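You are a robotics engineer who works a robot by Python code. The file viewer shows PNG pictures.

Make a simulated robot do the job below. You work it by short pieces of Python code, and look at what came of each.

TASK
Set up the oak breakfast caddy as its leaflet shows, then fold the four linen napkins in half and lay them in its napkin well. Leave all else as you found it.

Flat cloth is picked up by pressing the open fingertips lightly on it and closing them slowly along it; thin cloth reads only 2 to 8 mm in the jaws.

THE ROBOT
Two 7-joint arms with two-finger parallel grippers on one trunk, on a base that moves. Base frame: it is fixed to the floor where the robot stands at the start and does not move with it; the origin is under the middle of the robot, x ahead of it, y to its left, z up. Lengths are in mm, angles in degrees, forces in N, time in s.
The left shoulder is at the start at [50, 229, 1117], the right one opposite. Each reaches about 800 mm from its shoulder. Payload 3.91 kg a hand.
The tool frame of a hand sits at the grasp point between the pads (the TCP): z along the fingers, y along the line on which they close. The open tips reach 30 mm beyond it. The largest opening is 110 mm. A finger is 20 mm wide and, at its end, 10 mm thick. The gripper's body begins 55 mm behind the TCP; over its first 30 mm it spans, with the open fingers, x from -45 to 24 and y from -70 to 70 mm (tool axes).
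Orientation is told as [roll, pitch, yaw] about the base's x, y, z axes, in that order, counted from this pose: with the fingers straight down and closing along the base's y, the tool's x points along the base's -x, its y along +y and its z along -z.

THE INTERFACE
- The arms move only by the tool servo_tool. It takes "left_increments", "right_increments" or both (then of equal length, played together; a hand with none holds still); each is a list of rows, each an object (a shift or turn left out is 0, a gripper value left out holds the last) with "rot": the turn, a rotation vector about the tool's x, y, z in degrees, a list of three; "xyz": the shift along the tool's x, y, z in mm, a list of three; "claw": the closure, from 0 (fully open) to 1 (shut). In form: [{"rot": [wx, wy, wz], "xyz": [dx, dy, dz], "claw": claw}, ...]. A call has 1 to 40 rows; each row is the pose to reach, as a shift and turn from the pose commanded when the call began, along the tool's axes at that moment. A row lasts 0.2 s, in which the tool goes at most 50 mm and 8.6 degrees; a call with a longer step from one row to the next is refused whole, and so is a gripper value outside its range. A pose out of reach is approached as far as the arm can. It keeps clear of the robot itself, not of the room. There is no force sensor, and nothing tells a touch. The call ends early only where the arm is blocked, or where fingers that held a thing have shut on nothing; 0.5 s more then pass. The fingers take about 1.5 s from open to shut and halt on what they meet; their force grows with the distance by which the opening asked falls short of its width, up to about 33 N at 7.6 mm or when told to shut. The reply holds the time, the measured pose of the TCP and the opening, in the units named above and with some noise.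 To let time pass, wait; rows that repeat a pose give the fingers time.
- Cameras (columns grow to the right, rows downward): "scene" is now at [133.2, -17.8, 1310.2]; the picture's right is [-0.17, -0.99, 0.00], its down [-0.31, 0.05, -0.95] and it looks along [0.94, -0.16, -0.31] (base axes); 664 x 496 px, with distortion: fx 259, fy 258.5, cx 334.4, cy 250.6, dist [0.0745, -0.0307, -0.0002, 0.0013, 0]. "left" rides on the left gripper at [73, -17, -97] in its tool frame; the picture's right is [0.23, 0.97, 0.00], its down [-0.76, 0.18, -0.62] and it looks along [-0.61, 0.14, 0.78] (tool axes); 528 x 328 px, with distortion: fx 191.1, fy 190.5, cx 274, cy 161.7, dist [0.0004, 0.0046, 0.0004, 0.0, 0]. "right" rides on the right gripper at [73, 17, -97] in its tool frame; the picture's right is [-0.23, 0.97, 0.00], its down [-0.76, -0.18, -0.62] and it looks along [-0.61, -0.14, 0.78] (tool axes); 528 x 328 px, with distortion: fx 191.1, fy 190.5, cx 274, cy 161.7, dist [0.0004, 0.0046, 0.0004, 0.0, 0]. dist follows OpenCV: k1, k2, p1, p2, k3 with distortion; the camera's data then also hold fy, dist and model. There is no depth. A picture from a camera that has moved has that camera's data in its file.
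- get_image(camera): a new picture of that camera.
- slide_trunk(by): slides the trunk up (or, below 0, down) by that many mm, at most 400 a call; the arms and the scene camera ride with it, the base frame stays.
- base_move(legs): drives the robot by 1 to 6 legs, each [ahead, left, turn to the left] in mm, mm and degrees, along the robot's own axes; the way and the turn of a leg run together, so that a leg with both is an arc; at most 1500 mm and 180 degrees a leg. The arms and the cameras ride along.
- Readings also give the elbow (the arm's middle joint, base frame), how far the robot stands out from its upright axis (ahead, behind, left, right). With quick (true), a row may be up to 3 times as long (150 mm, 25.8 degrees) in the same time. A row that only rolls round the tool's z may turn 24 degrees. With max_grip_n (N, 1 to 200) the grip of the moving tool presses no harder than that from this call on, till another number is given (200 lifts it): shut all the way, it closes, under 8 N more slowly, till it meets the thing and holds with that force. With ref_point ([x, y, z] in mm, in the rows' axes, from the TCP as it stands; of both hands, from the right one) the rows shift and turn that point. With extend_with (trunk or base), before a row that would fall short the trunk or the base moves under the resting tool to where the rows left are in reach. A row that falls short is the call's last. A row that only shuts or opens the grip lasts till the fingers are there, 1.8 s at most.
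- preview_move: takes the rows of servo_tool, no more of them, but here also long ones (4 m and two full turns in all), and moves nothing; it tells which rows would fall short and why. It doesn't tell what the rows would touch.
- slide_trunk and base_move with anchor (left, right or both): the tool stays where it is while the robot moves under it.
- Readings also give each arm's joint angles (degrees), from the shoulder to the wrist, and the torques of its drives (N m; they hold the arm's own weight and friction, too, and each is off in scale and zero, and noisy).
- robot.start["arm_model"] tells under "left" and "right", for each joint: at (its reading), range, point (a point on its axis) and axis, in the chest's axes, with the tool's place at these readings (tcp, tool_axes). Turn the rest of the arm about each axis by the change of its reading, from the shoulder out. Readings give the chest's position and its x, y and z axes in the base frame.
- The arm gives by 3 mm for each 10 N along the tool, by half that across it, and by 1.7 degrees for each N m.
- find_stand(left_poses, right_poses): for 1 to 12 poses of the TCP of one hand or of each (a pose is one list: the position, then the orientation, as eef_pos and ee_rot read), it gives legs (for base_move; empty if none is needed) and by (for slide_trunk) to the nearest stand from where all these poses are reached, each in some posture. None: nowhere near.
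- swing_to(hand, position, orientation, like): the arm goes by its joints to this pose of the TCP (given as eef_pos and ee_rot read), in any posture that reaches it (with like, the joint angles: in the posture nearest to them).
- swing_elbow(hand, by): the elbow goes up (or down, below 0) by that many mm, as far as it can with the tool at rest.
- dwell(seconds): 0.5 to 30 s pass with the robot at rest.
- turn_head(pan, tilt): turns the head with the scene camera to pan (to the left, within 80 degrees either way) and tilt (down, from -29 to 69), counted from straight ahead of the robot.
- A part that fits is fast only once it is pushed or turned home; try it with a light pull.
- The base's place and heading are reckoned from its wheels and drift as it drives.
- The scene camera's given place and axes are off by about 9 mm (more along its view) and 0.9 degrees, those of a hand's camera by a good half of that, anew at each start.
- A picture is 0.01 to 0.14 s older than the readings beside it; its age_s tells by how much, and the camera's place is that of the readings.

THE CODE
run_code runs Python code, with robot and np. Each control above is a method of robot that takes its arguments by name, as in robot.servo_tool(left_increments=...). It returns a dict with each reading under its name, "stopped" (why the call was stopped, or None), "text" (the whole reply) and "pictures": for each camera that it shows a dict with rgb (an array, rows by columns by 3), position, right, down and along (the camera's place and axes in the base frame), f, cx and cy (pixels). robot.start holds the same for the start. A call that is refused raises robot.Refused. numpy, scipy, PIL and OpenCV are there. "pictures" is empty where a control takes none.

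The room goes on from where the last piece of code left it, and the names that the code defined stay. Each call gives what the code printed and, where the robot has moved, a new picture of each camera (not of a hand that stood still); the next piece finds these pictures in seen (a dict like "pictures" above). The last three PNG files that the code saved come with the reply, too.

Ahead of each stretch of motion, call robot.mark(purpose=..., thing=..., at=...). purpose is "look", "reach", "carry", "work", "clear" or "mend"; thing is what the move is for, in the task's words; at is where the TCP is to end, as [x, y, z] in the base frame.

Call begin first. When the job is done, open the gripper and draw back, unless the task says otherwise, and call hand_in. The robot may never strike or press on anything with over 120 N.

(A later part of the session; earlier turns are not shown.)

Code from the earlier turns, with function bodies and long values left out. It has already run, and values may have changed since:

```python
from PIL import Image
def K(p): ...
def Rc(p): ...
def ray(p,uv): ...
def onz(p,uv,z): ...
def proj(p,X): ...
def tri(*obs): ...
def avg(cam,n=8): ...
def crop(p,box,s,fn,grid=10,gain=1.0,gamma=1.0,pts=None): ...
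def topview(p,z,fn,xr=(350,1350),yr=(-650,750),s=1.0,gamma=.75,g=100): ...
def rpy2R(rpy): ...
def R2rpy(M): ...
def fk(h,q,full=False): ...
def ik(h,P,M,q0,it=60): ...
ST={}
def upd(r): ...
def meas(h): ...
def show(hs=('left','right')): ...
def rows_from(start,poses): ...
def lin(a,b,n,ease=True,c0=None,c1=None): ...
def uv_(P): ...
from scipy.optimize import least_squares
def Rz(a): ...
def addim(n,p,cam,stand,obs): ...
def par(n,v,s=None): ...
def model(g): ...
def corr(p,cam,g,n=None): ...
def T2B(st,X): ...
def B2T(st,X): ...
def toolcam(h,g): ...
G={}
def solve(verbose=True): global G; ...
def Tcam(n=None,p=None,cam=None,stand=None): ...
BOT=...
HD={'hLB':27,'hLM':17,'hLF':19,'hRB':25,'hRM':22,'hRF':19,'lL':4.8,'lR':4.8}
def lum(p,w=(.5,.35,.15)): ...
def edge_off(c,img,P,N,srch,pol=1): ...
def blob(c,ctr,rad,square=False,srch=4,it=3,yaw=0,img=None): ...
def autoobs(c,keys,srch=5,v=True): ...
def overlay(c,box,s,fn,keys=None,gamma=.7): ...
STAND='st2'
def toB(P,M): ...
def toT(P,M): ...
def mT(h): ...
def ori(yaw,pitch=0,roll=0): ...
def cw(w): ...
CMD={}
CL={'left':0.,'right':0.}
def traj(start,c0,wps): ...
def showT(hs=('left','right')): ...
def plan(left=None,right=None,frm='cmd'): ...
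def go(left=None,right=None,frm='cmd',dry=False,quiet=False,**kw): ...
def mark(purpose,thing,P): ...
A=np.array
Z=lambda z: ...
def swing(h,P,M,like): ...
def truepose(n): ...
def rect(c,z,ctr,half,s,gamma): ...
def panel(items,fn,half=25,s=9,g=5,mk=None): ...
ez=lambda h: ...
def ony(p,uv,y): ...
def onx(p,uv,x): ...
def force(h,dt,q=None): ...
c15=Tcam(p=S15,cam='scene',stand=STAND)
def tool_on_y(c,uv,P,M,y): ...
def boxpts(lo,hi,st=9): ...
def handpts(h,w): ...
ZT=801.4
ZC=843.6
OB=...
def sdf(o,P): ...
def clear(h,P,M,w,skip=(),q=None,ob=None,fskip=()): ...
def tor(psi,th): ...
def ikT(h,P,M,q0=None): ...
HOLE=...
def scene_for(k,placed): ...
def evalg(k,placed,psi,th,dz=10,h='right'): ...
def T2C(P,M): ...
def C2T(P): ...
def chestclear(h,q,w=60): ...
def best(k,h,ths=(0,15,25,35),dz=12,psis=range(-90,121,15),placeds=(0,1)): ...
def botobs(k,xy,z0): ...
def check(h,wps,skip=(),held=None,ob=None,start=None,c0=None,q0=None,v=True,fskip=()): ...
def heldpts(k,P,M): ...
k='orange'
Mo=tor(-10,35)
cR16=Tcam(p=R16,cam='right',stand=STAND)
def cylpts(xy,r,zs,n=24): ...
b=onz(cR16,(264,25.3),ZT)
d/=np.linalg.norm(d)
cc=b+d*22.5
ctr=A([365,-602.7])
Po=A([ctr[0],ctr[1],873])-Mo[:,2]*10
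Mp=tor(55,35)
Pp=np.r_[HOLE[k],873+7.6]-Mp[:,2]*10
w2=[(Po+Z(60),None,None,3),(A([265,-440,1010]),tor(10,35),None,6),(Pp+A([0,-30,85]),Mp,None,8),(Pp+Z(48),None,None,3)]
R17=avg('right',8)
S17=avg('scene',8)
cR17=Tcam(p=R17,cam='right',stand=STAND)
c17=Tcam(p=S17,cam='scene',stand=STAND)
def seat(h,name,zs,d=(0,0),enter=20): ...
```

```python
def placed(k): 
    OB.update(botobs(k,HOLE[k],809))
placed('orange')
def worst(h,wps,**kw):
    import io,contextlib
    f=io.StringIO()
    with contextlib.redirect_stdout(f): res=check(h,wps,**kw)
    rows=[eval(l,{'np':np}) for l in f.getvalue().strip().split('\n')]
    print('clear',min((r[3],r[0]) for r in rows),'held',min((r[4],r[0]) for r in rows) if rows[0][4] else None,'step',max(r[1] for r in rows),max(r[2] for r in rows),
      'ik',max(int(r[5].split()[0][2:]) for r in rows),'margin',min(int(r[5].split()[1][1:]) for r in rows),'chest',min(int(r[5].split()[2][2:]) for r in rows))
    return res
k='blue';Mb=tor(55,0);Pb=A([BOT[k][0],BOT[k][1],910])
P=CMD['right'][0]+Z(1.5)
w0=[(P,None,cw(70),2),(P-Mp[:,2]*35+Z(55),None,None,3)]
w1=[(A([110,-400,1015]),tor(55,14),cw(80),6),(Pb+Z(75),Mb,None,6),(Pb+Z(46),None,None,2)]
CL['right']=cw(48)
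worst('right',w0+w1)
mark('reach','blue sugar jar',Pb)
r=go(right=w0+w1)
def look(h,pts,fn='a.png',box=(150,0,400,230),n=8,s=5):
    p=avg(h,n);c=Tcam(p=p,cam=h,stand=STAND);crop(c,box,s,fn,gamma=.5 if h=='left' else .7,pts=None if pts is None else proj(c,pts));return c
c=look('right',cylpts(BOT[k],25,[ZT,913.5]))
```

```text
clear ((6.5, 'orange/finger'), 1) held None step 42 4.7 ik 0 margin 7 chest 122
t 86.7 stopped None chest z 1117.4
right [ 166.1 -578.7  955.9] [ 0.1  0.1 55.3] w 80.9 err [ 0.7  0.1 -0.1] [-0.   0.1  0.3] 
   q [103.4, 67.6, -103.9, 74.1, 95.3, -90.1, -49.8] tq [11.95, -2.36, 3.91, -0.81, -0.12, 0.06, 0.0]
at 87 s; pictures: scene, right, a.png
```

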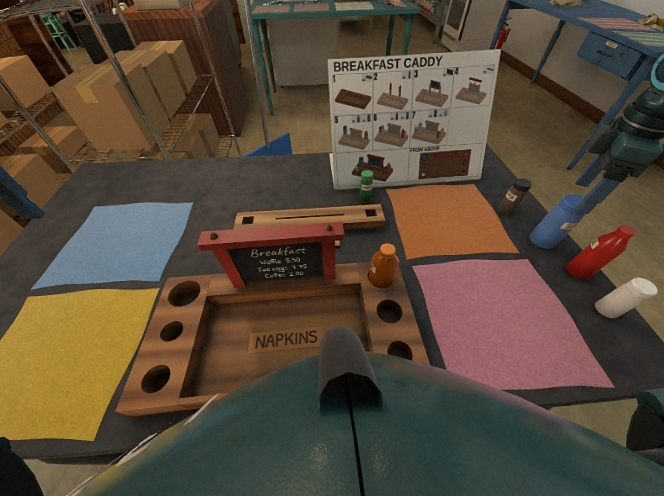

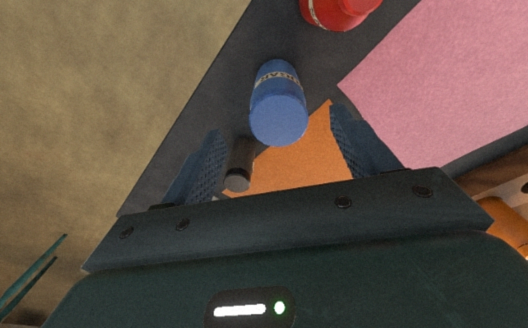

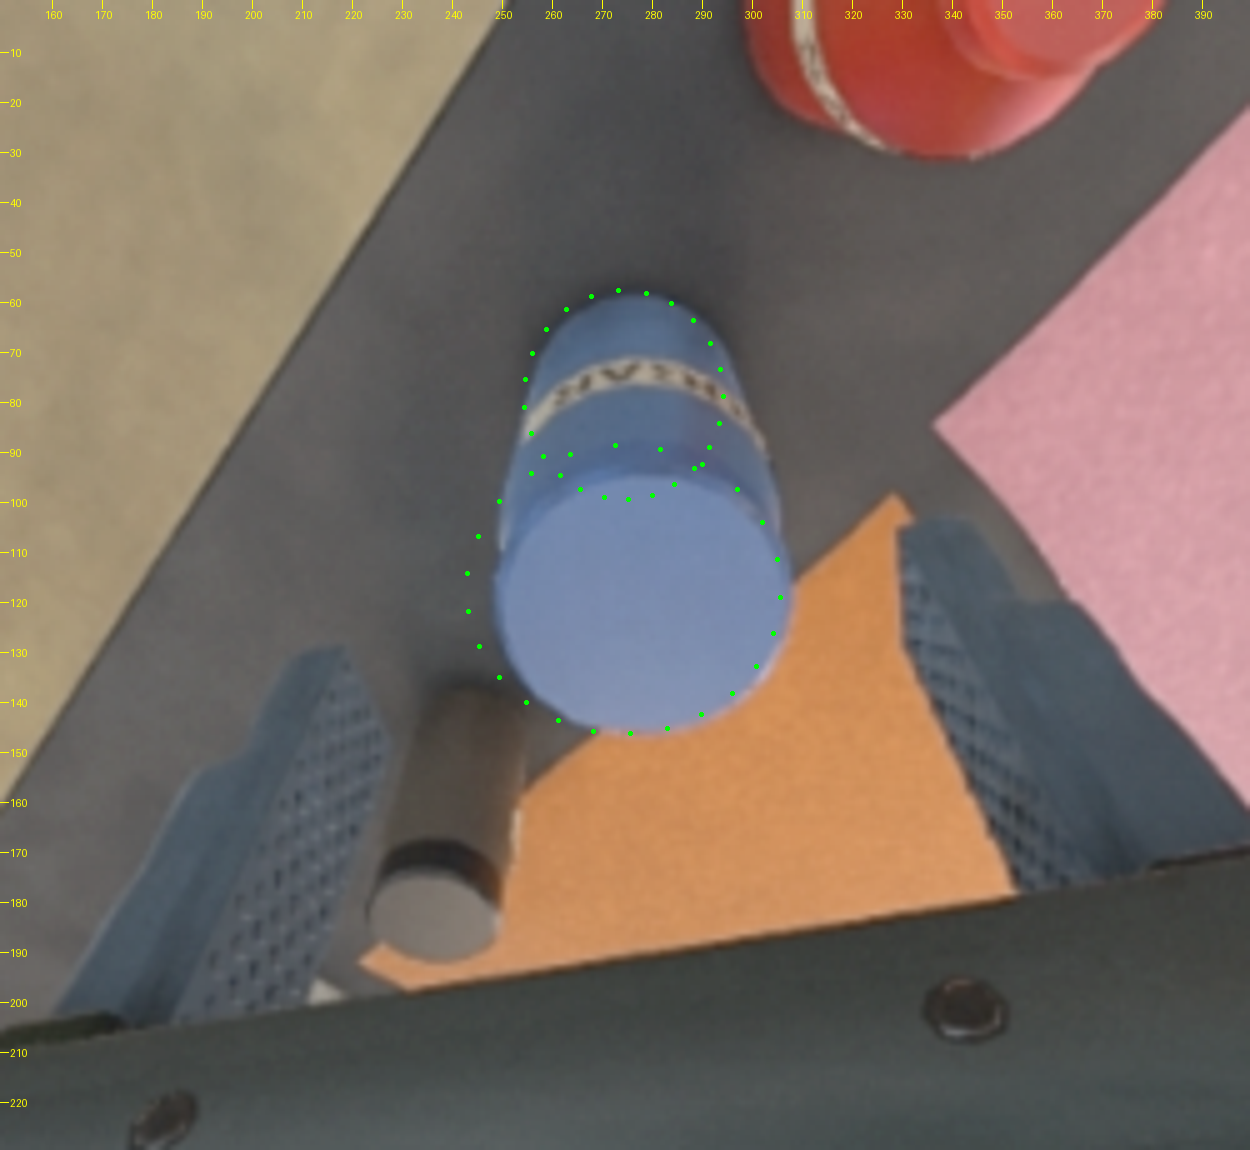

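```python
cc=onz(c,(278.3,120.3),913.5);print(cc,'pepper top',onz(c,(236.3,182.7),887.2))
BOT[k]=(cc[0],cc[1],913.5,51);Pb=A([cc[0]-.3,cc[1],905])
mark('reach','blue sugar jar',Pb)
r=go(right=[(Pb+Z(25),None,cw(74),2),(Pb,None,cw(66),2),(None,None,1,1)],max_grip_n=14)
w2=[(Pb+Z(55),None,None,3),(A([110,-440,1040]),tor(65,0),None,5),(A([15,-230,1060]),tor(85,0),None,6),(A([10,-100,1030]),tor(98,0),None,4)]
worst('right',w2,held=heldpts(k,Pb,Mb))
if 44<ST['right_gripper_width']<54:
    mark('carry','blue sugar jar',np.r_[HOLE[k],913])
    r=go(right=w2)
    r=upd(robot.base_move(legs=[[-20,165,0]]));show()
```

```text
[ 163.1809927  -576.45470373  913.5       ] pepper top [ 268.15230148 -548.44218421  887.2       ]
t 89.1 stopped None chest z 1117.3
right [ 163.4 -576.6  905. ] [ 0.1  0.  55.1] w 51.3 err [ 0.5 -0.1  0. ] [0.1 0.1 0.1] 
   q [99.9, 67.9, -108.3, 75.4, 96.0, -82.2, -49.0] tq [11.38, -2.9, 3.72, -1.18, 0.02, -0.13, -0.05]
clear ((36.4, 'rail/finger'), 18) held ((15, 'table'), 1) step 42 4.0 ik 0 margin 15 chest 64
t 93.3 stopped None chest z 1116.9
right [   9.9  -99.5 1030.3] [ 0.   0.  97.9] w 51.3 err [-0.1  0.5  0.3] [-0.  -0.  -0.1] 
   q [114.5, 20.6, -93.8, 115.3, 112.9, -84.9, -5.4] tq [12.46, 1.61, 4.03, -2.18, -0.05, 0.04, 0.0]
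t 95.5 stopped None base [427.6, 248.6, -16.3] chest z 1117.0
left [865.5, 493.8, 1070.0] [0.2, 0.0, -106.0] w 70.4 q [112.3, 78.1, -86.5, 115.8, 105.8, -110.4, -49.0] elb [696.9, 718.2, 1150.0]
right [733.3, 136.7, 1030.1] [0.0, 0.0, 82.1] w 51.3 q [114.5, 20.6, -93.8, 115.3, 112.9, -84.9, -5.5] elb [646.0, -150.0, 1239.1]
at 95 s; pictures: scene, right, left
```

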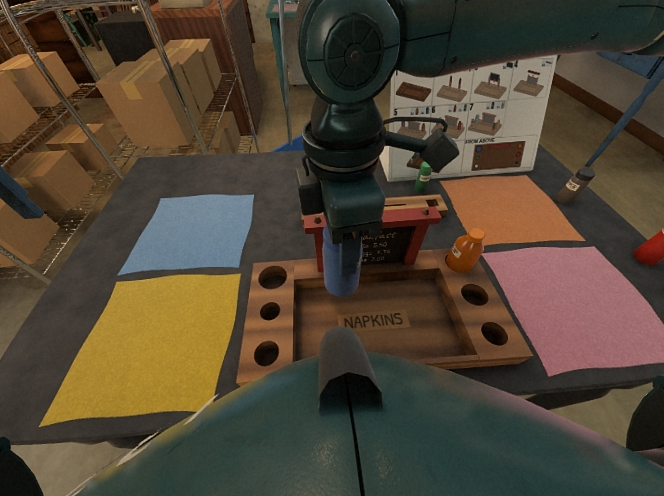

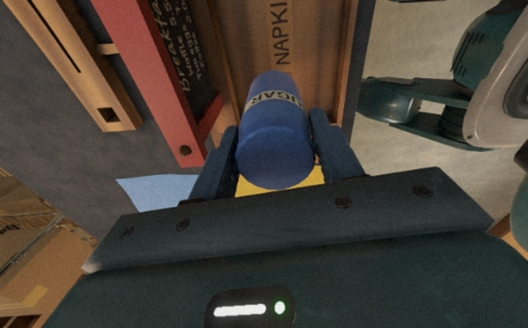

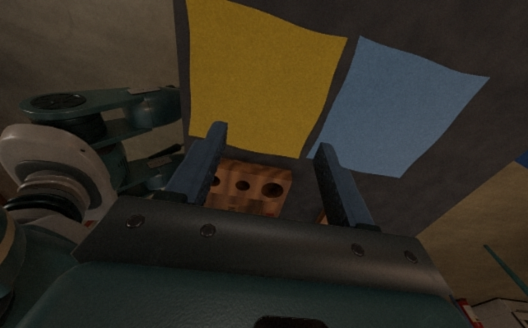

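```python
NS=[2]
def relocal(keys,pts=None,srch=9,n=8):
    global STAND
    NS[0]+=1;new='st%d'%NS[0];G[new]=G[STAND].copy();STAND=new
    p=avg('scene',n);X=model(G)
    for s in(srch,3):
        c=Tcam(p=p,cam='scene',stand=STAND);a=[];b=[]
        for k in keys:
            ctr,rad,e=blob(c,X[k],HD[k],False,srch=s)
            if e<.8 and abs(rad-HD[k])<1.2: a.append(X[k]);b.append(T2B(G[STAND],ctr)[0])
            else: print('reject',k,round(rad,1),round(e,2))
        a=A(a);b=A(b);st0=G[STAND].copy()
        sol=least_squares(lambda x:np.r_[(T2B(x,a)-b)[:,:2].ravel(),(x[2]-st0[2])*.3],st0);G[STAND]=sol.x
        print('stand',sol.x.round(2),'shift',(sol.x-st0).round(2),'res',np.abs(sol.fun).max().round(2),len(a))
    for h in('left','right'): CMD[h]=mT(h)
    print('robot in T',B2T(G[STAND],A(ST['chest position'])).round(1),round(ST['robot x, y, heading'][2]-G[STAND][2],2))
    return Tcam(p=p,cam='scene',stand=STAND)
cs=relocal(['hLB','hLM','hLF','hRM','hRF'])
Mp=tor(98,0);Pp=np.r_[HOLE[k],905+7.6]
w=[(A([35,170,1010]),Mp,None,4),(Pp+Z(68),None,None,3),(Pp+Z(47),None,None,2)]
e,q=worst('right',w,held=heldpts(k,Pb,Mb));worst('right',[(Pp,None,None,4)],start=e,q0=q,held=heldpts(k,Pb,Mb))
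mark('carry','blue sugar jar',Pp)
r=go(right=w)
def lookplace(k,zb,rh):
    pts=np.vstack([cylpts(HOLE[k],BOT[k][3]/2-.7,[zb]),cylpts(HOLE[k],rh,[ZC])])
    cr=Tcam(p=avg('right',8),cam='right',stand=STAND);cs=Tcam(p=avg('scene',8),cam='scene',stand=STAND);cl=Tcam(p=avg('left',8),cam='left',stand=STAND)
    ims=[]
    for c,gm in((cr,.7),(cs,.7),(cl,.5)):
        uv=proj(c,pts);m=uv.mean(0);hs=int(max(20,np.ptp(uv,axis=0).max()*.75))
        if not(0<m[0]<c['rgb'].shape[1] and 0<m[1]<c['rgb'].shape[0]): continue
        crop(c,(int(m[0])-hs,int(m[1])-hs,int(m[0])+hs,int(m[1])+hs),500/(2*hs),'/tmp/t.png',gamma=gm,pts=uv);ims.append(np.array(Image.open('/tmp/t.png').resize((500,500))))
    Image.fromarray(np.hstack(ims)).save('a.png');return cr,cs,cl
cr,cs,cl=lookplace(k,856,27)
```

```text
stand [725.34  77.75 -15.91] shift [-1.43 -1.83 -0.11] res 0.21 5
stand [725.34  77.75 -15.91] shift [-0.  0. -0.] res 0.21 5
robot in T [-332.9   80.3 1117. ] -0.39
clear ((31.2, 'rail/finger'), 2) held ((13, 'caddy'), 9) step 37 0.0 ik 0 margin 19 chest 72
clear ((25.6, 'dowL/body'), 4) held ((-26, 'caddy'), 3) step 15 0.0 ik 0 margin 18 chest 133
t 97.7 stopped None chest z 1116.5
right [ 71.1 185.1 959.8] [ 0.2 -0.1 98. ] w 51.3 err [-0.9  1.   0.2] [0.1 0.2 0. ] 
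   q [104.7, -4.3, -100.6, 81.3, 106.7, -81.0, -15.5] tq [15.33, 2.41, 4.28, -1.73, -0.15, 0.06, 0.05]
at 98 s; pictures: scene, right, t.png, a.png
```

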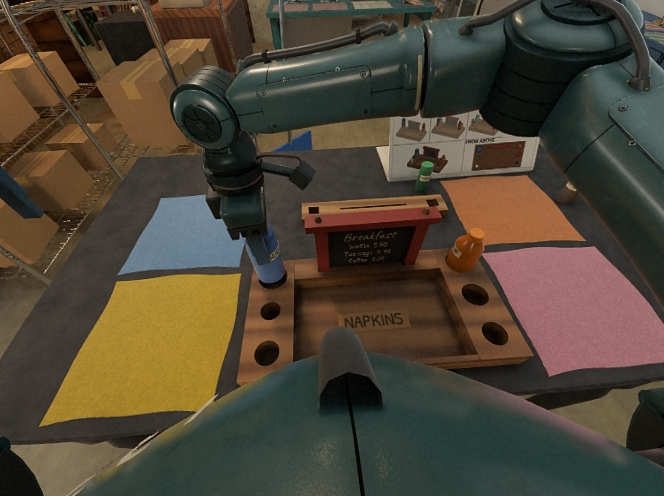

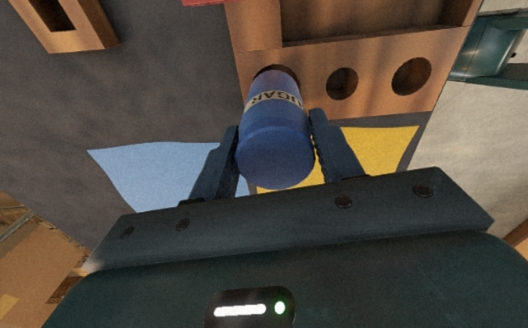

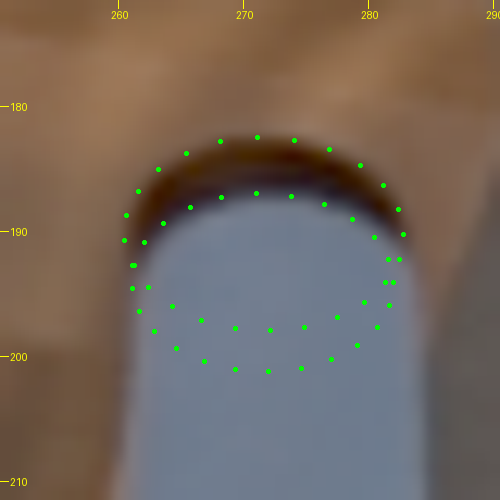

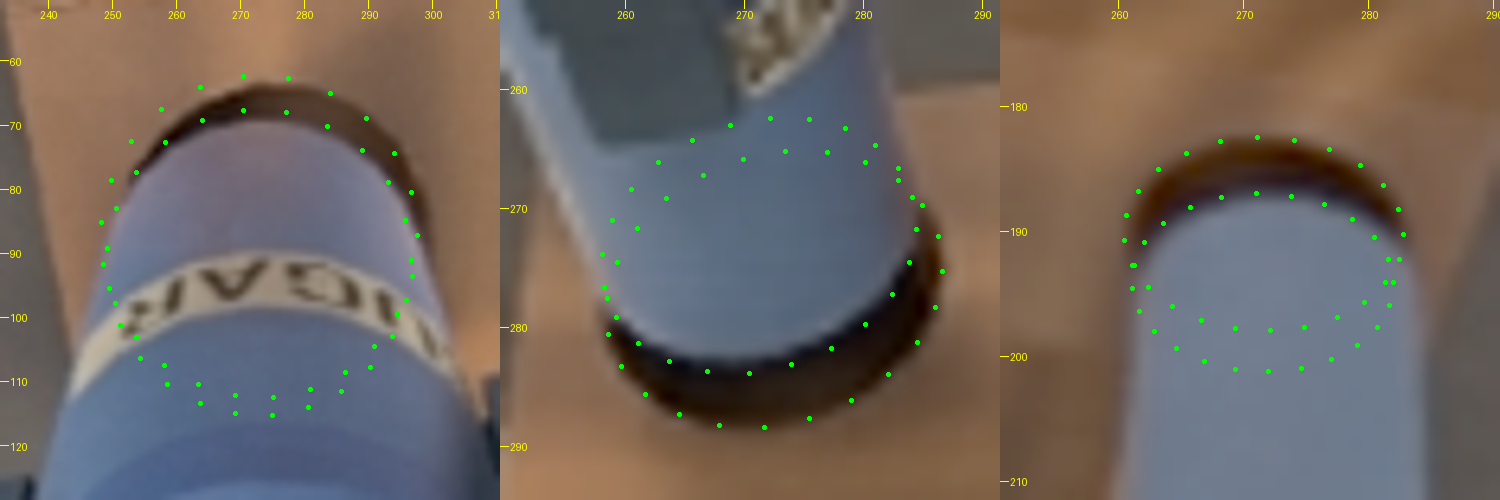

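```python
seat('right','blue sugar jar',Pp[2],(-1.5,-.5),22)
```

```text
entry give -0.1
t 99.8 stopped None chest z 1116.6
right [ 70.8 184.  912.9] [ 0.1 -0.1 97.9] w 51.3 err [0.3 0.4 1.8] [ 0.1  0.1 -0.1] 
   q [99.9, -4.6, -103.8, 82.0, 102.2, -77.2, -14.2] tq [13.9, 0.39, 3.47, -0.96, 0.16, 0.1, 0.01]
at 100 s; pictures: scene, right
```

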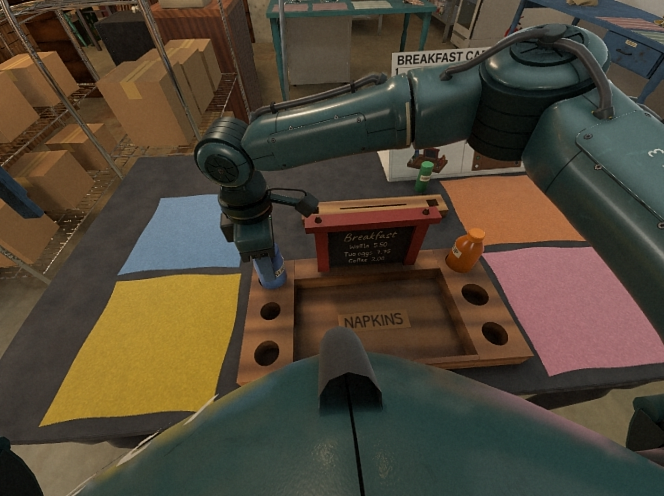

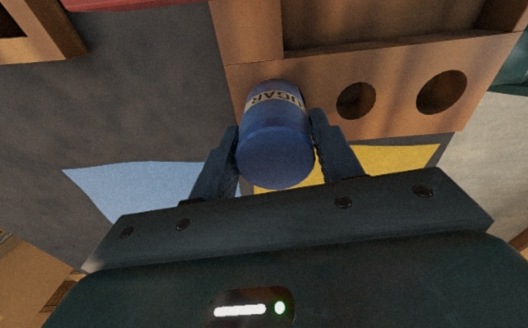

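```python
placed('blue');k='red';Mg=tor(10,0);Pg=A([BOT[k][0],BOT[k][1],895])
P=CMD['right'][0]+Z(1.5);CL['right']=cw(51)
w=[(P,None,cw(72),2),(P+Z(55),None,None,3),(A([25,90,1030]),tor(88,0),None,4),(A([20,-330,1030]),tor(35,0),None,10),(Pg+A([-8,20,105]),Mg,None,6),(Pg+Z(70),None,None,3)]
worst('right',w)
mark('reach','red ketchup bottle',Pg)
r=go(right=w)
c=look('right',np.vstack([cylpts(BOT[k],20.7,[ZT,895]),cylpts(BOT[k],11,[926])]))
```

```text
clear ((3.9, 'blue/finger'), 1) held None step 52 6.0 ik 0 margin 9 chest 100
Traceback (most recent call last):
  File "code63", line 7, in <module>
    r=go(right=w)
  File "code22", line 40, in go
    st,tr,args=plan(left,right,frm)
               ~~~~^^^^^^^^^^^^^^^^
  File "code22", line 37, in plan
    assert ds<49.5 and dr<8.5 and n<=40,(h,ds,dr,n)
           ^^^^^^^^^^^^^^^^^^^^^^^^^^^^
AssertionError: ('right', np.float64(51.55447581563251), np.float64(6.029117486997074), 28)
at 100 s; pictures: none, as the robot has not moved
```

```python
w=[(P,None,cw(72),2),(P+Z(55),None,None,3),(A([25,90,1030]),tor(88,0),None,4),(A([20,-330,1030]),tor(35,0),None,11),(Pg+A([-8,20,105]),Mg,None,7),(Pg+Z(70),None,None,2)]
r=go(right=w)
c=look('right',np.vstack([cylpts(BOT[k],20.7,[ZT,895]),cylpts(BOT[k],11,[926])]))
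```

```text
t 106.3 stopped None chest z 1116.8
right [  73.8 -595.9  964.5] [0.  0.2 9.9] w 72.1 err [-0.9  0.5 -0.5] [-0.   0.2 -0.1] 
   q [108.2, 73.4, -110.0, 47.2, 95.3, -91.9, -37.3] tq [9.77, -4.73, 2.84, -0.84, -0.18, 0.11, 0.04]
at 106 s; pictures: scene, right, a.png
```

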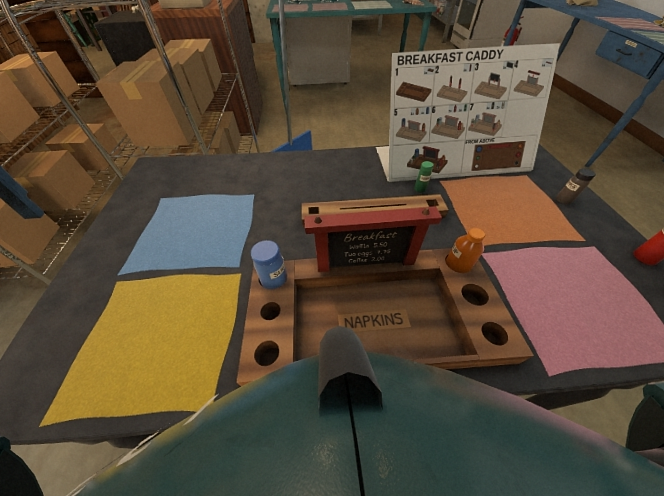

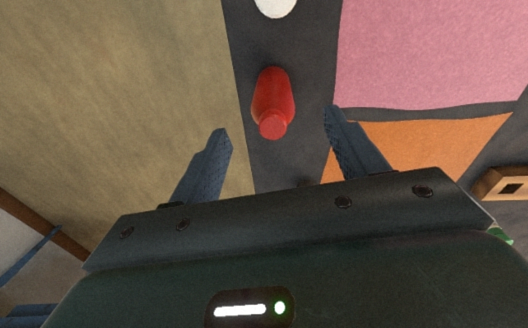

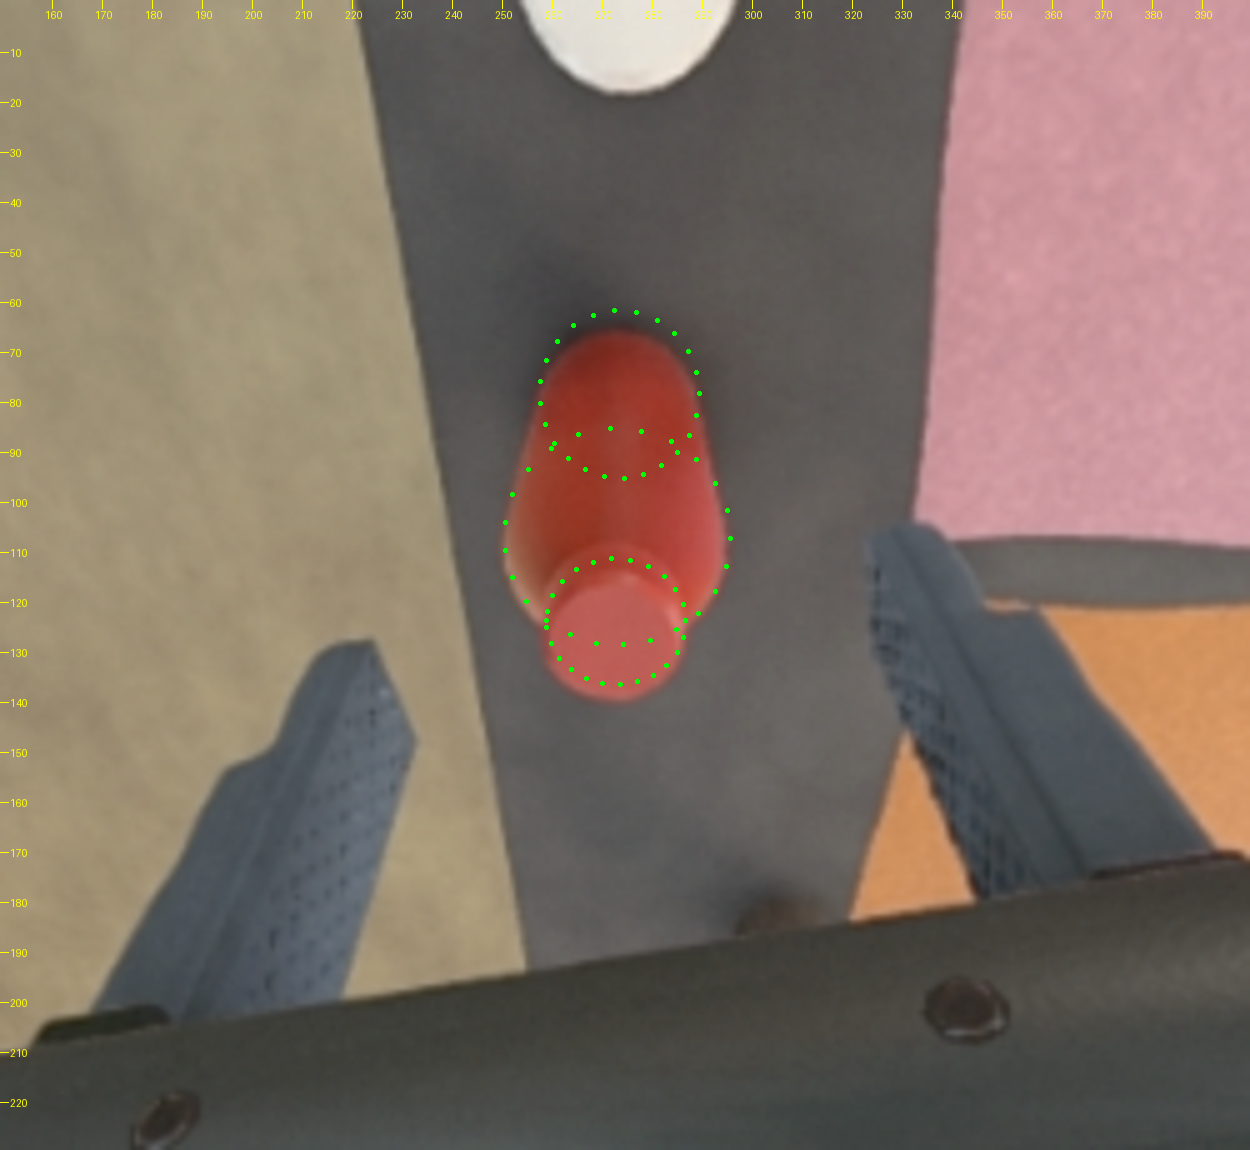

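```python
cc=onz(c,(272.2,127),926);print(cc)
BOT[k]=(cc[0],cc[1],926,41.5);Pg=A([cc[0]+.8,cc[1]-.5,890])
mark('reach','red ketchup bottle',Pg)
r=go(right=[(Pg+Z(35),None,cw(66),2),(Pg,None,cw(56),3),(None,None,1,1)],max_grip_n=12)
Mp=tor(15,0);Pp=np.r_[HOLE[k],890+7.6]+A([.8,-.5,0])
w=[(Pg+Z(40),None,None,2),(A([35,-430,975]),None,None,5),(Pp+A([-3,-25,78]),Mp,None,6),(Pp+Z(47),None,None,3)]
e,q=worst('right',w,held=heldpts(k,Pg,Mg));worst('right',[(Pp,None,None,4)],start=e,q0=q,held=heldpts(k,Pg,Mg))
if 36<ST['right_gripper_width']<45:
    mark('carry','red ketchup bottle',Pp)
    r=go(right=w)
    cr,cs,cl=lookplace(k,856,22)
```

```text
[  76.97236535 -596.97286963  926.        ]
t 109.4 stopped None chest z 1116.8
right [  77.3 -596.8  890.1] [-0.2  0.   9.9] w 41.5 err [-0.5  0.6  0.1] [-0.2 -0.  -0.1] 
   q [95.8, 72.7, -109.3, 46.1, 100.7, -81.3, -38.0] tq [9.3, -2.31, 2.36, -1.59, 0.01, -0.05, -0.03]
clear ((38.6, 'orange/finger'), 16) held ((13, 'caddy'), 16) step 46 1.2 ik 0 margin 13 chest 161
clear ((24.0, 'caddy/finger'), 4) held ((-26, 'caddy'), 3) step 15 0.0 ik 0 margin 13 chest 161
t 113.1 stopped None chest z 1117.3
right [-2.000e-01 -1.842e+02  9.443e+02] [-0.1  0.  15.1] w 41.5 err [-1.   0.4 -0.3] [-0.1 -0.   0.1] 
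   q [111.4, 69.7, -109.9, 131.6, 95.6, -85.4, 44.9] tq [9.31, -2.47, 3.6, -0.85, 0.02, -0.08, -0.06]
at 113 s; pictures: scene, right, t.png, a.png
```

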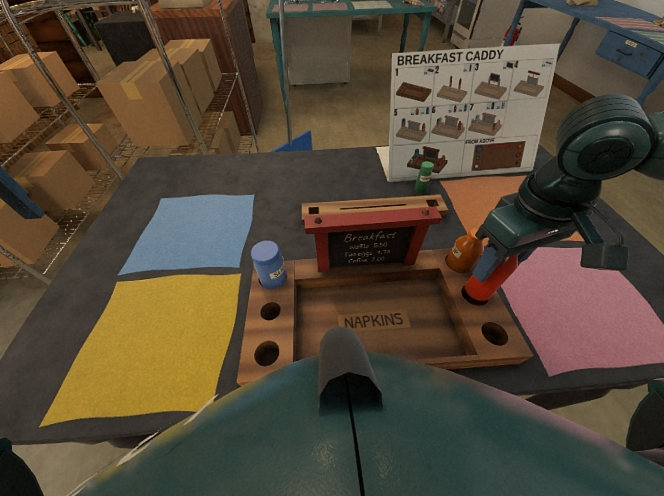

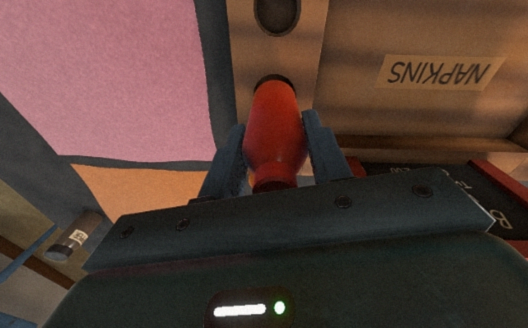

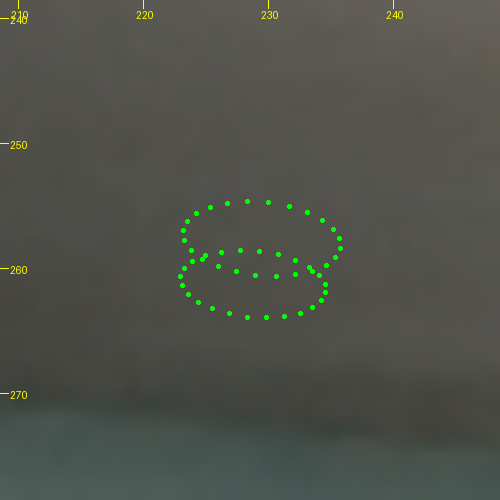

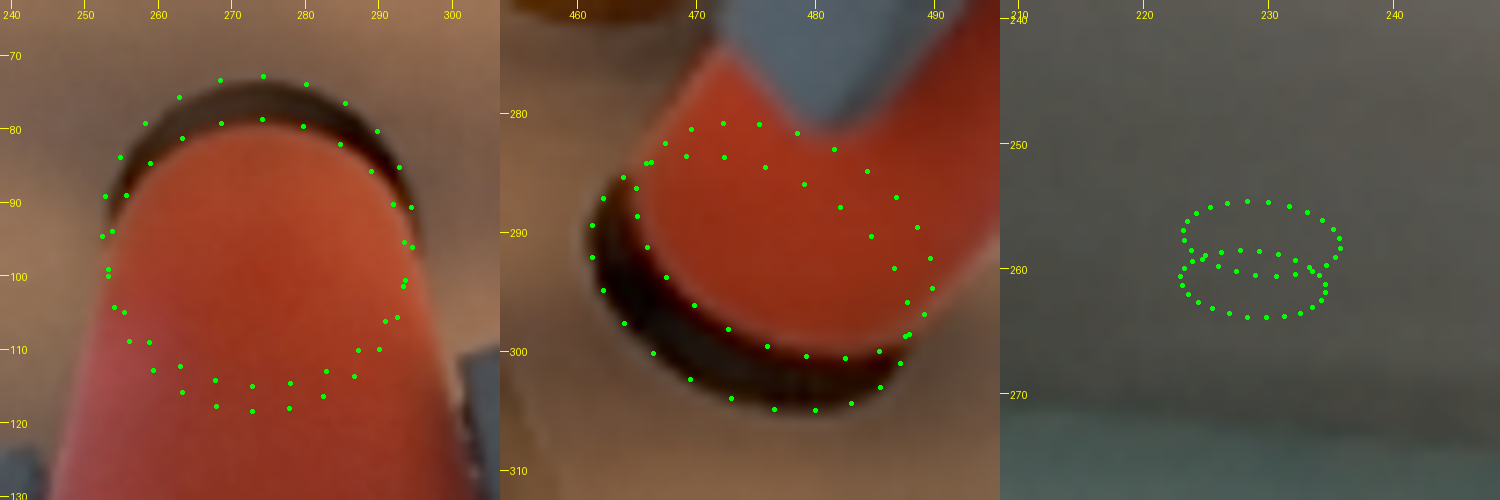

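```python
ok=seat('right','red ketchup bottle',Pp[2],(0,0),22)
if ok:
    placed('red');k='green';Mg=tor(12,27);Pg=A([BOT[k][0],BOT[k][1],865])-Mg[:,2]*14
    P=CMD['right'][0]+Z(1.5);CL['right']=cw(41)
    w=[(P,None,cw(62),2),(P+Z(80),None,None,4),(A([170,-215,1030]),tor(13,16),None,6),(Pg+A([-35,-7,85]),Mg,cw(56),5),(Pg-Mg[:,2]*42+Z(6),None,None,3)]
    e,q=worst('right',w);worst('right',[(Pg,None,cw(46),3)],start=e,q0=q,c0=cw(56),skip=(k,))
    mark('reach','green toothpick jar',Pg)
    r=go(right=w)
    c=look('right',cylpts(BOT[k],15.5,[ZT,877.6]))
```

```text
entry give -0.1
t 115.4 stopped None chest z 1117.4
right [ 6.000e-01 -1.842e+02  8.980e+02] [-0.1 -0.1 15.2] w 41.5 err [-0.2  0.4  1.9] [-0.1 -0.1  0.2] 
   q [104.7, 69.1, -112.9, 131.2, 87.7, -79.7, 45.7] tq [7.65, -1.84, 3.0, -0.1, -0.01, 0.28, -0.02]
clear ((4.5, 'red/finger'), 1) held None step 40 3.5 ik 0 margin 13 chest 161
clear ((38.8, 'leaf/finger'), 3) held None step 20 0.0 ik 0 margin 44 chest 255
t 120.2 stopped None chest z 1117.1
right [ 340.3 -204.7  921.2] [  0.2 -27.   11.9] w 56.4 err [-0.4  0.7  0.3] [0.2 0.  0. ] 
   q [93.7, 36.8, -103.0, 60.8, 92.2, -55.6, 12.9] tq [17.53, -0.02, 3.36, -1.07, -0.23, 0.54, 0.04]
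at 120 s; pictures: scene, right, a.png
```

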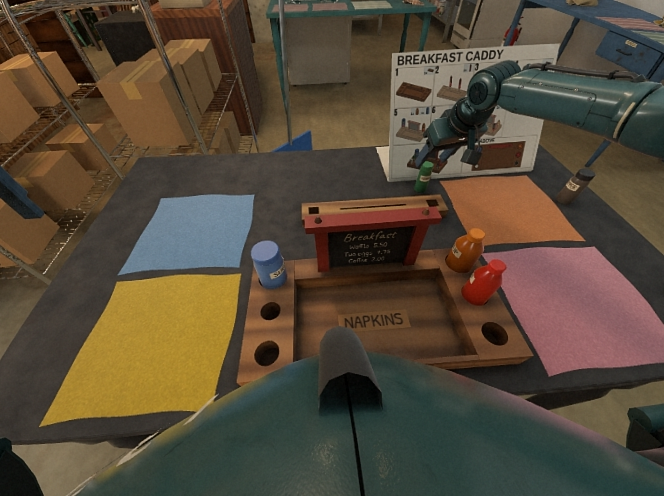

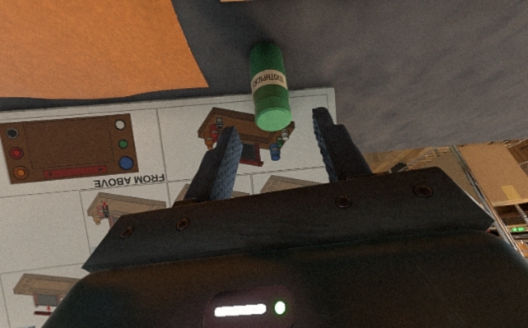

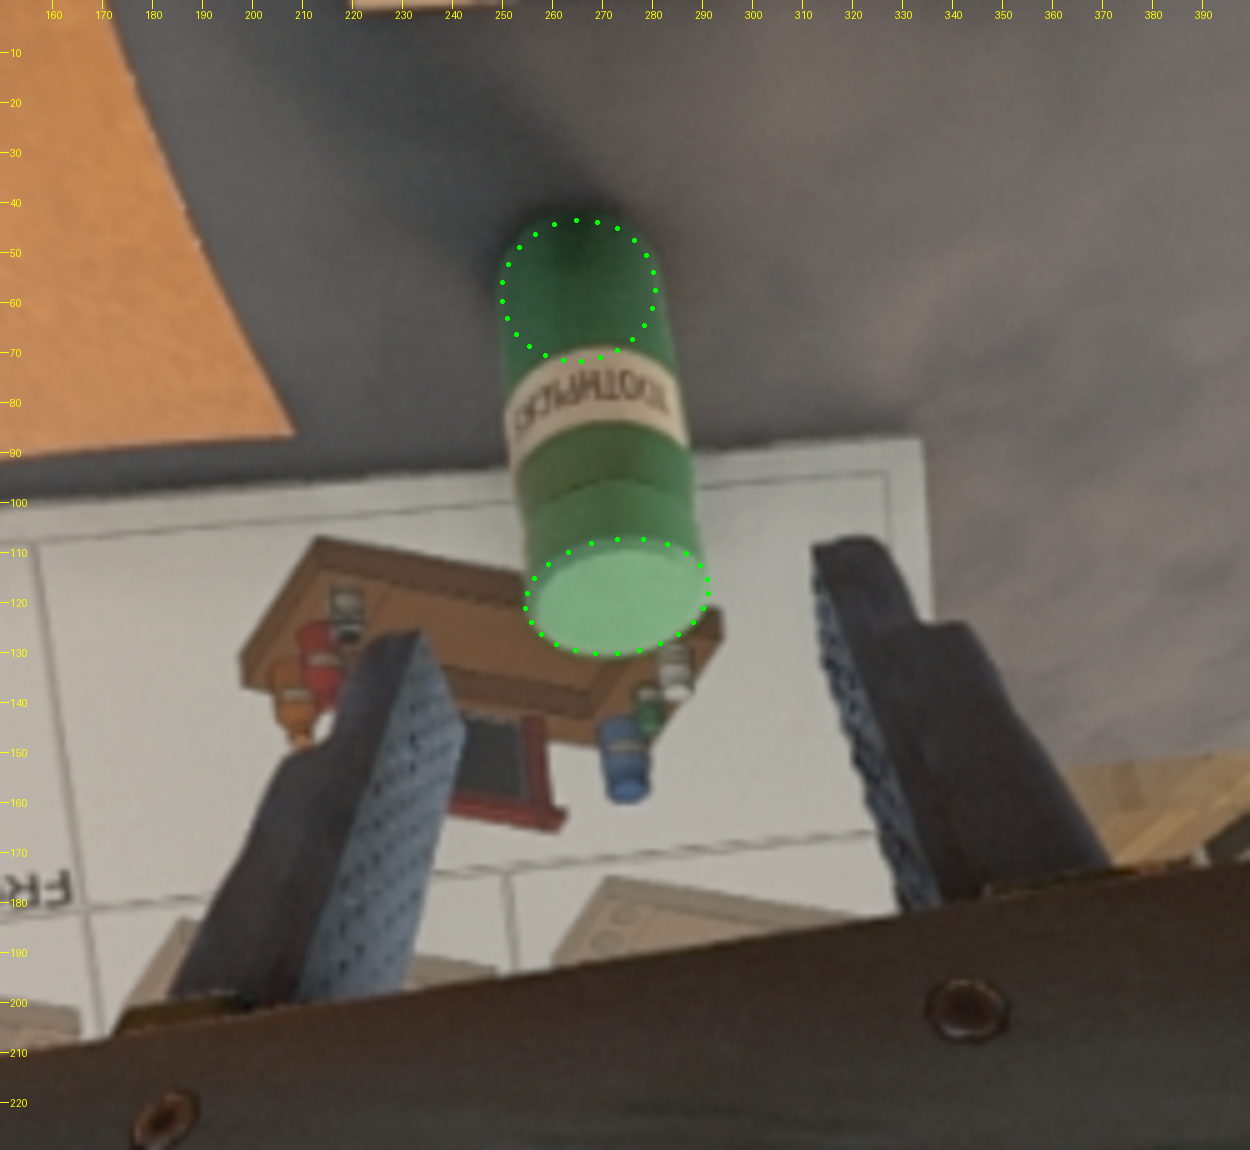

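```python
BOT[k]=(365.3,-200.1,877.6,32);Pg=A([365.3+.4,-200.1-.6,862])-Mg[:,2]*16
hp=heldpts(k,Pg,Mg)
for psi in(20,45,60,75,90):
    Mp=tor(psi,27);Pp=np.r_[HOLE[k],862+7.6]-Mp[:,2]*16;q,e,m=ikT('right',Pp,Mp);print(psi,clear('right',Pp,Mp,44,skip=(k,),q=q),round(m),chestclear('right',q),q.round())
Mp=tor(62,27);Pp=np.r_[HOLE[k],862+7.6]-Mp[:,2]*16+A([.4,-.6,0])
w=[(Pg+Z(50),None,None,3),(A([270,-150,1035]),tor(20,27),None,5),(A([95,20,1090]),tor(42,27),None,7),(Pp+A([-5,-12,130]),Mp,None,5),(Pp+Z(72),None,None,2),(Pp+Z(47),None,None,2)]
e,q=worst('right',w,held=hp,start=(Pg,Mg));worst('right',[(Pp,None,None,4)],start=e,q0=q,held=hp)
```

```text
20 (9.0, 'caddy/finger') 20 9 [  94.   -3. -105.  114.   60.  -79.  103.]
45 (9.0, 'caddy/finger') 26 10 [  92.    5. -104.  118.   59.  -68.   76.]
60 (9.0, 'caddy/finger') 27 33 [  91.    9. -103.  117.   62.  -61.   56.]
75 (9.0, 'caddy/finger') 29 64 [  89.   12. -102.  115.   70.  -56.   34.]
90 (1.0, 'rail/body') 33 77 [ 87.  14. -99. 111.  79. -55.   9.]
clear ((16.0, 'blue/finger'), 23) held ((13, 'caddy'), 24) step 46 5.2 ik 0 margin 24 chest 34
clear ((9.0, 'caddy/finger'), 4) held ((-26, 'caddy'), 3) step 15 0.0 ik 0 margin 26 chest 38
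at 120 s; pictures: none, as the robot has not moved
```

```python
Mp=tor(70,27);Pp=np.r_[HOLE[k],862+7.6]-Mp[:,2]*16+A([.4,-.6,0])
w=[(Pg+Z(50),None,None,3),(A([270,-150,1035]),tor(22,27),None,5),(A([95,20,1090]),tor(48,27),None,7),(Pp+A([-5,-12,130]),Mp,None,5),(Pp+Z(72),None,None,2),(Pp+Z(47),None,None,2)]
e,q=worst('right',w,held=hp,start=(Pg,Mg));print(clear('right',Pp,Mp,44,skip=(k,)))
mark('reach','green toothpick jar',Pg)
r=go(right=[(Pg,None,cw(46),3),(None,None,1,1)],max_grip_n=12)
if 27<ST['right_gripper_width']<35:
    mark('carry','green toothpick jar',Pp)
    r=go(right=w)
    cr,cs,cl=lookplace(k,856,17)
```

```text
clear ((16.7, 'blue/finger'), 23) held ((13, 'caddy'), 24) step 46 5.8 ik 0 margin 25 chest 53
(9.0, 'caddy/finger')
t 122.7 stopped None chest z 1117.1
right [ 358.1 -201.8  876.3] [  0.2 -26.9  12. ] w 30.9 err [-0.5  0.4  0. ] [0.2 0.1 0.1] 
   q [87.5, 31.6, -101.3, 51.0, 92.8, -52.2, 8.1] tq [17.81, 0.11, 2.74, -0.96, -0.1, 0.49, -0.01]
t 127.9 stopped None chest z 1116.6
right [ -2.5 177.4 930.4] [  0. -27.  70.] w 30.9 err [-0.4  0.7 -0.5] [-0.  0.  0.] 
   q [103.2, 10.7, -104.4, 117.2, 77.9, -52.1, 42.3] tq [12.25, 0.49, 3.88, -0.83, -0.4, 0.45, 0.03]
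at 128 s; pictures: scene, right, t.png, a.png
```

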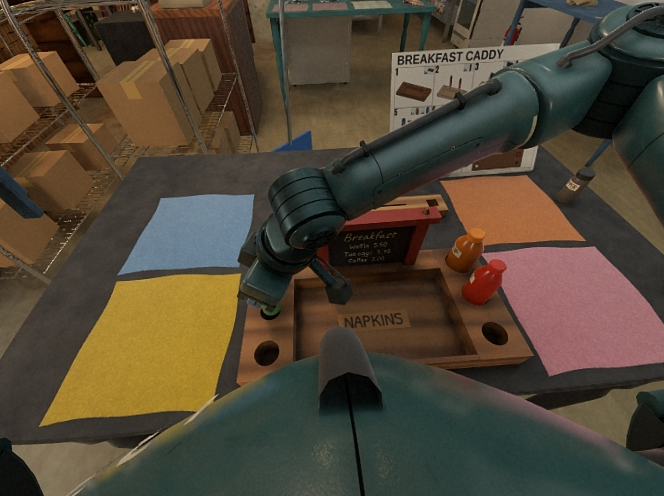

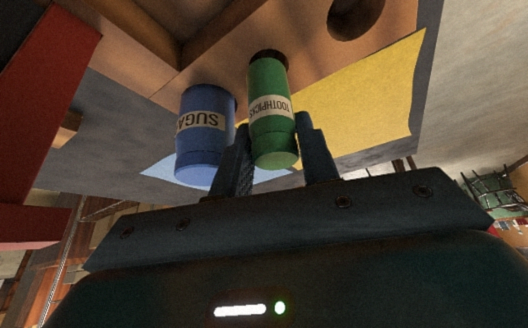

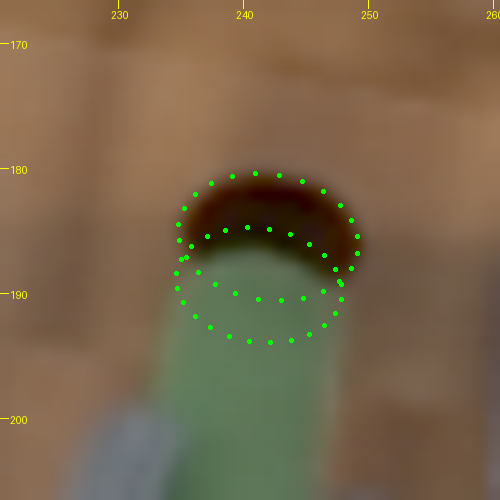

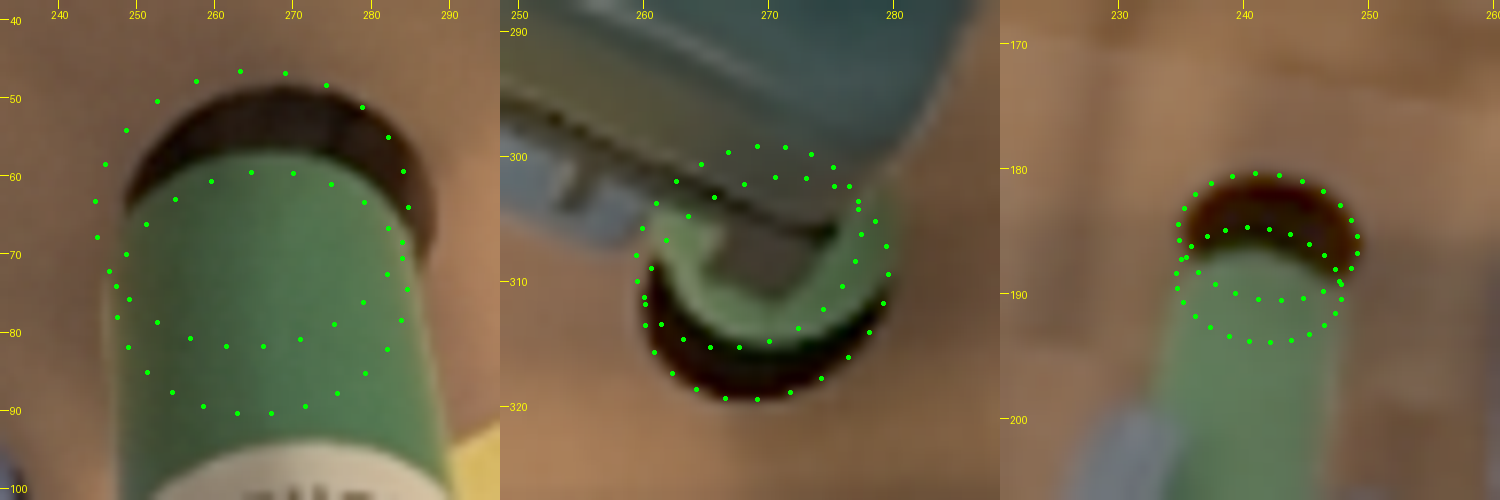

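```python
def arcfit(c,ctr,rad,img,pol,span=65,srch=6):
    ctr=A(ctr,float);d=c['position']-ctr;a0=np.arctan2(d[1],d[0]);a=a0+np.radians(np.linspace(-span,span,25));N=np.c_[np.cos(a),np.sin(a),0*a]
    for s in(srch,3,2.5):
        off,b=edge_off(c,img,ctr+N*rad,N,s,pol)
        sol=least_squares(lambda x:N[:,:2]@x-off,np.zeros(2),loss='cauchy',f_scale=.4);ctr[:2]+=sol.x
    return ctr,float(np.sqrt(np.mean(sol.fun**2)))
def footfit(k,cams,zb,rh,rb):
    rowsA=[];rowsb=[]
    for n,c in cams:
        img=c['rgb'].astype(float).max(2)/255
        h,e1=arcfit(c,np.r_[HOLE[k],ZC],rh,img,1);b,e2=arcfit(c,np.r_[HOLE[k],zb],rb,img,-1)
        d=(b-h)[:2];ray_=b-c['position'];g=ray_[:2]/ray_[2]
        print(n,'hole',(h[:2]-HOLE[k]).round(1),'e %.1f'%e1,'foot-hole',d.round(1),'e %.1f'%e2)
        if max(e1,e2)<1.3:
            wt=1.5 if n=='right' else 1
            rowsA+=[wt*A([1,0,-g[0]]),wt*A([0,1,-g[1]])];rowsb+=list(wt*d)
    rowsA.append([0,0,.4]);rowsb.append(0)
    x=np.linalg.lstsq(A(rowsA),A(rowsb),rcond=None)[0];print('offset du,dv,dz',x.round(1));return x
x=footfit(k,[('right',cr),('scene',cs),('left',cl)],856,17,15.3)
```

```text
right hole [-1.5  2.8] e 0.1 foot-hole [ 0.2 -4.6] e 0.9
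scene hole [-0.3 -0.4] e 0.3 foot-hole [ 0.4 -4.7] e 0.7
left hole [0.8 0.3] e 0.2 foot-hole [-1.1 -7.1] e 0.8
offset du,dv,dz [-0.5 -5.5  1.3]
at 128 s; pictures: none, as the robot has not moved
```

```python
xy=HOLE[k]+A([0,-5]);pts=cylpts(xy,15.5,[856.5,932.5])
crop(cr,(220,30,330,190),6,'a.png',gamma=.7,pts=proj(cr,pts));crop(cl,(205,165,275,235),10,'b.png',gamma=.5,pts=proj(cl,pts))
```

```text
at 128 s; pictures: a.png, b.png
```

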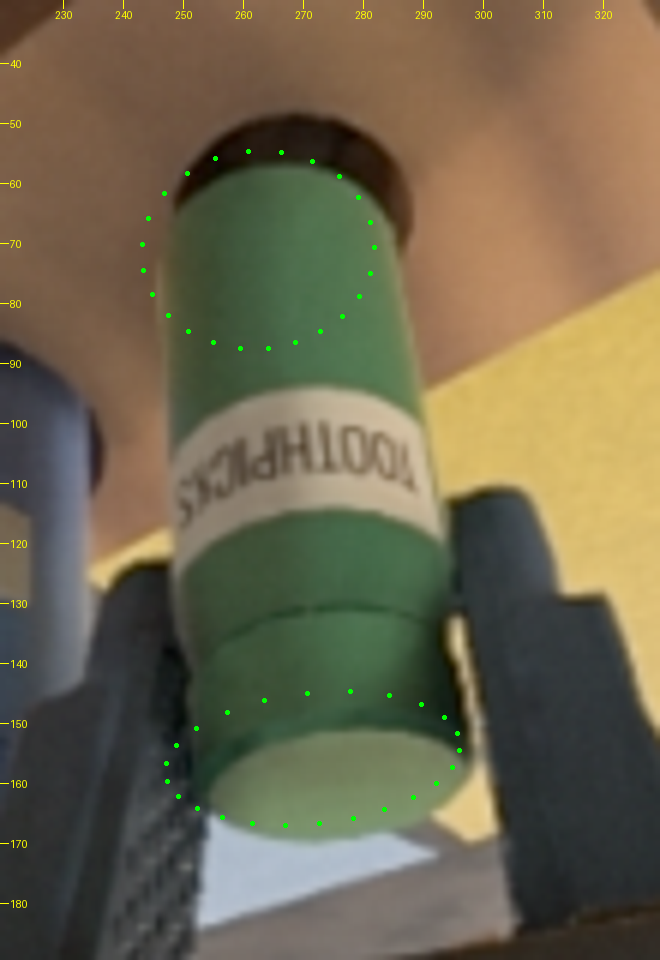

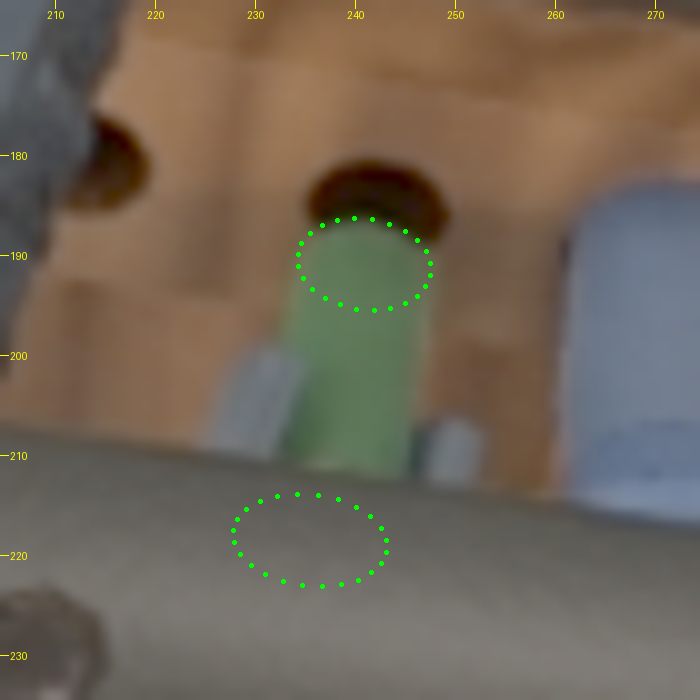

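```python
ok=seat('right','green toothpick jar',Pp[2],(.2,5.0),22)
placed('green');k='salt'
for th in(0,12,20):
    for psi in(75,90,105):
        M=tor(psi,th);P=np.r_[HOLE[k],866+7.6]-M[:,2]*14;q,e,m=ikT('right',P,M)
        pv=robot.preview_move(right_increments=rows_from(CMD['right'],[(CMD['right'][0]+Z(90),CMD['right'][1],None),(P+Z(90),M,None),(P,M,None)]))['text']
        print(th,psi,clear('right',P,M,48,skip=(k,),q=q),round(m),chestclear('right',q),q.round(),pv[:150])
```

```text
entry give -0.1
t 130.2 stopped None chest z 1115.5
right [ -1.8 182.7 883.6] [ -0.1 -27.1  70. ] w 30.9 err [0.1 1.  1.2] [ 0.1 -0.1 -0. ] 
   q [98.6, 8.3, -109.4, 115.2, 69.9, -49.3, 45.6] tq [10.96, 0.72, 2.93, -0.37, -0.22, 0.37, 0.07]
0 75 (14.0, 'caddy/finger') 16 12 [  96.   -7. -101.  107.   93.  -77.   37.] every row is in reach
0 90 (14.0, 'caddy/finger') 16 23 [  96.   -7. -101.  107.   92.  -77.   22.] every row is in reach
0 105 (14.0, 'caddy/finger') 16 25 [  95.   -7. -100.  107.   92.  -78.    7.] every row is in reach
12 75 (12.3, 'caddy/finger') 23 3 [  95.   -0. -101.  116.   81.  -69.   43.] every row is in reach
12 90 (12.3, 'caddy/finger') 24 15 [  94.    1. -101.  115.   84.  -68.   25.] every row is in reach
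12 105 (12.3, 'caddy/finger') 25 24 [  92.    2. -100.  113.   87.  -68.    6.] every row is in reach
20 75 (11.5, 'caddy/finger') 22 1 [  93.    4. -102.  122.   71.  -64.   47.] every row is in reach
20 90 (11.5, 'caddy/finger') 24 11 [  91.    6. -101.  120.   77.  -62.   26.] every row is in reach
20 105 (11.5, 'caddy/finger') 27 24 [ 89.   7. -99. 117.  84. -62.   5.] every row is in reach
at 130 s; pictures: scene, right
```

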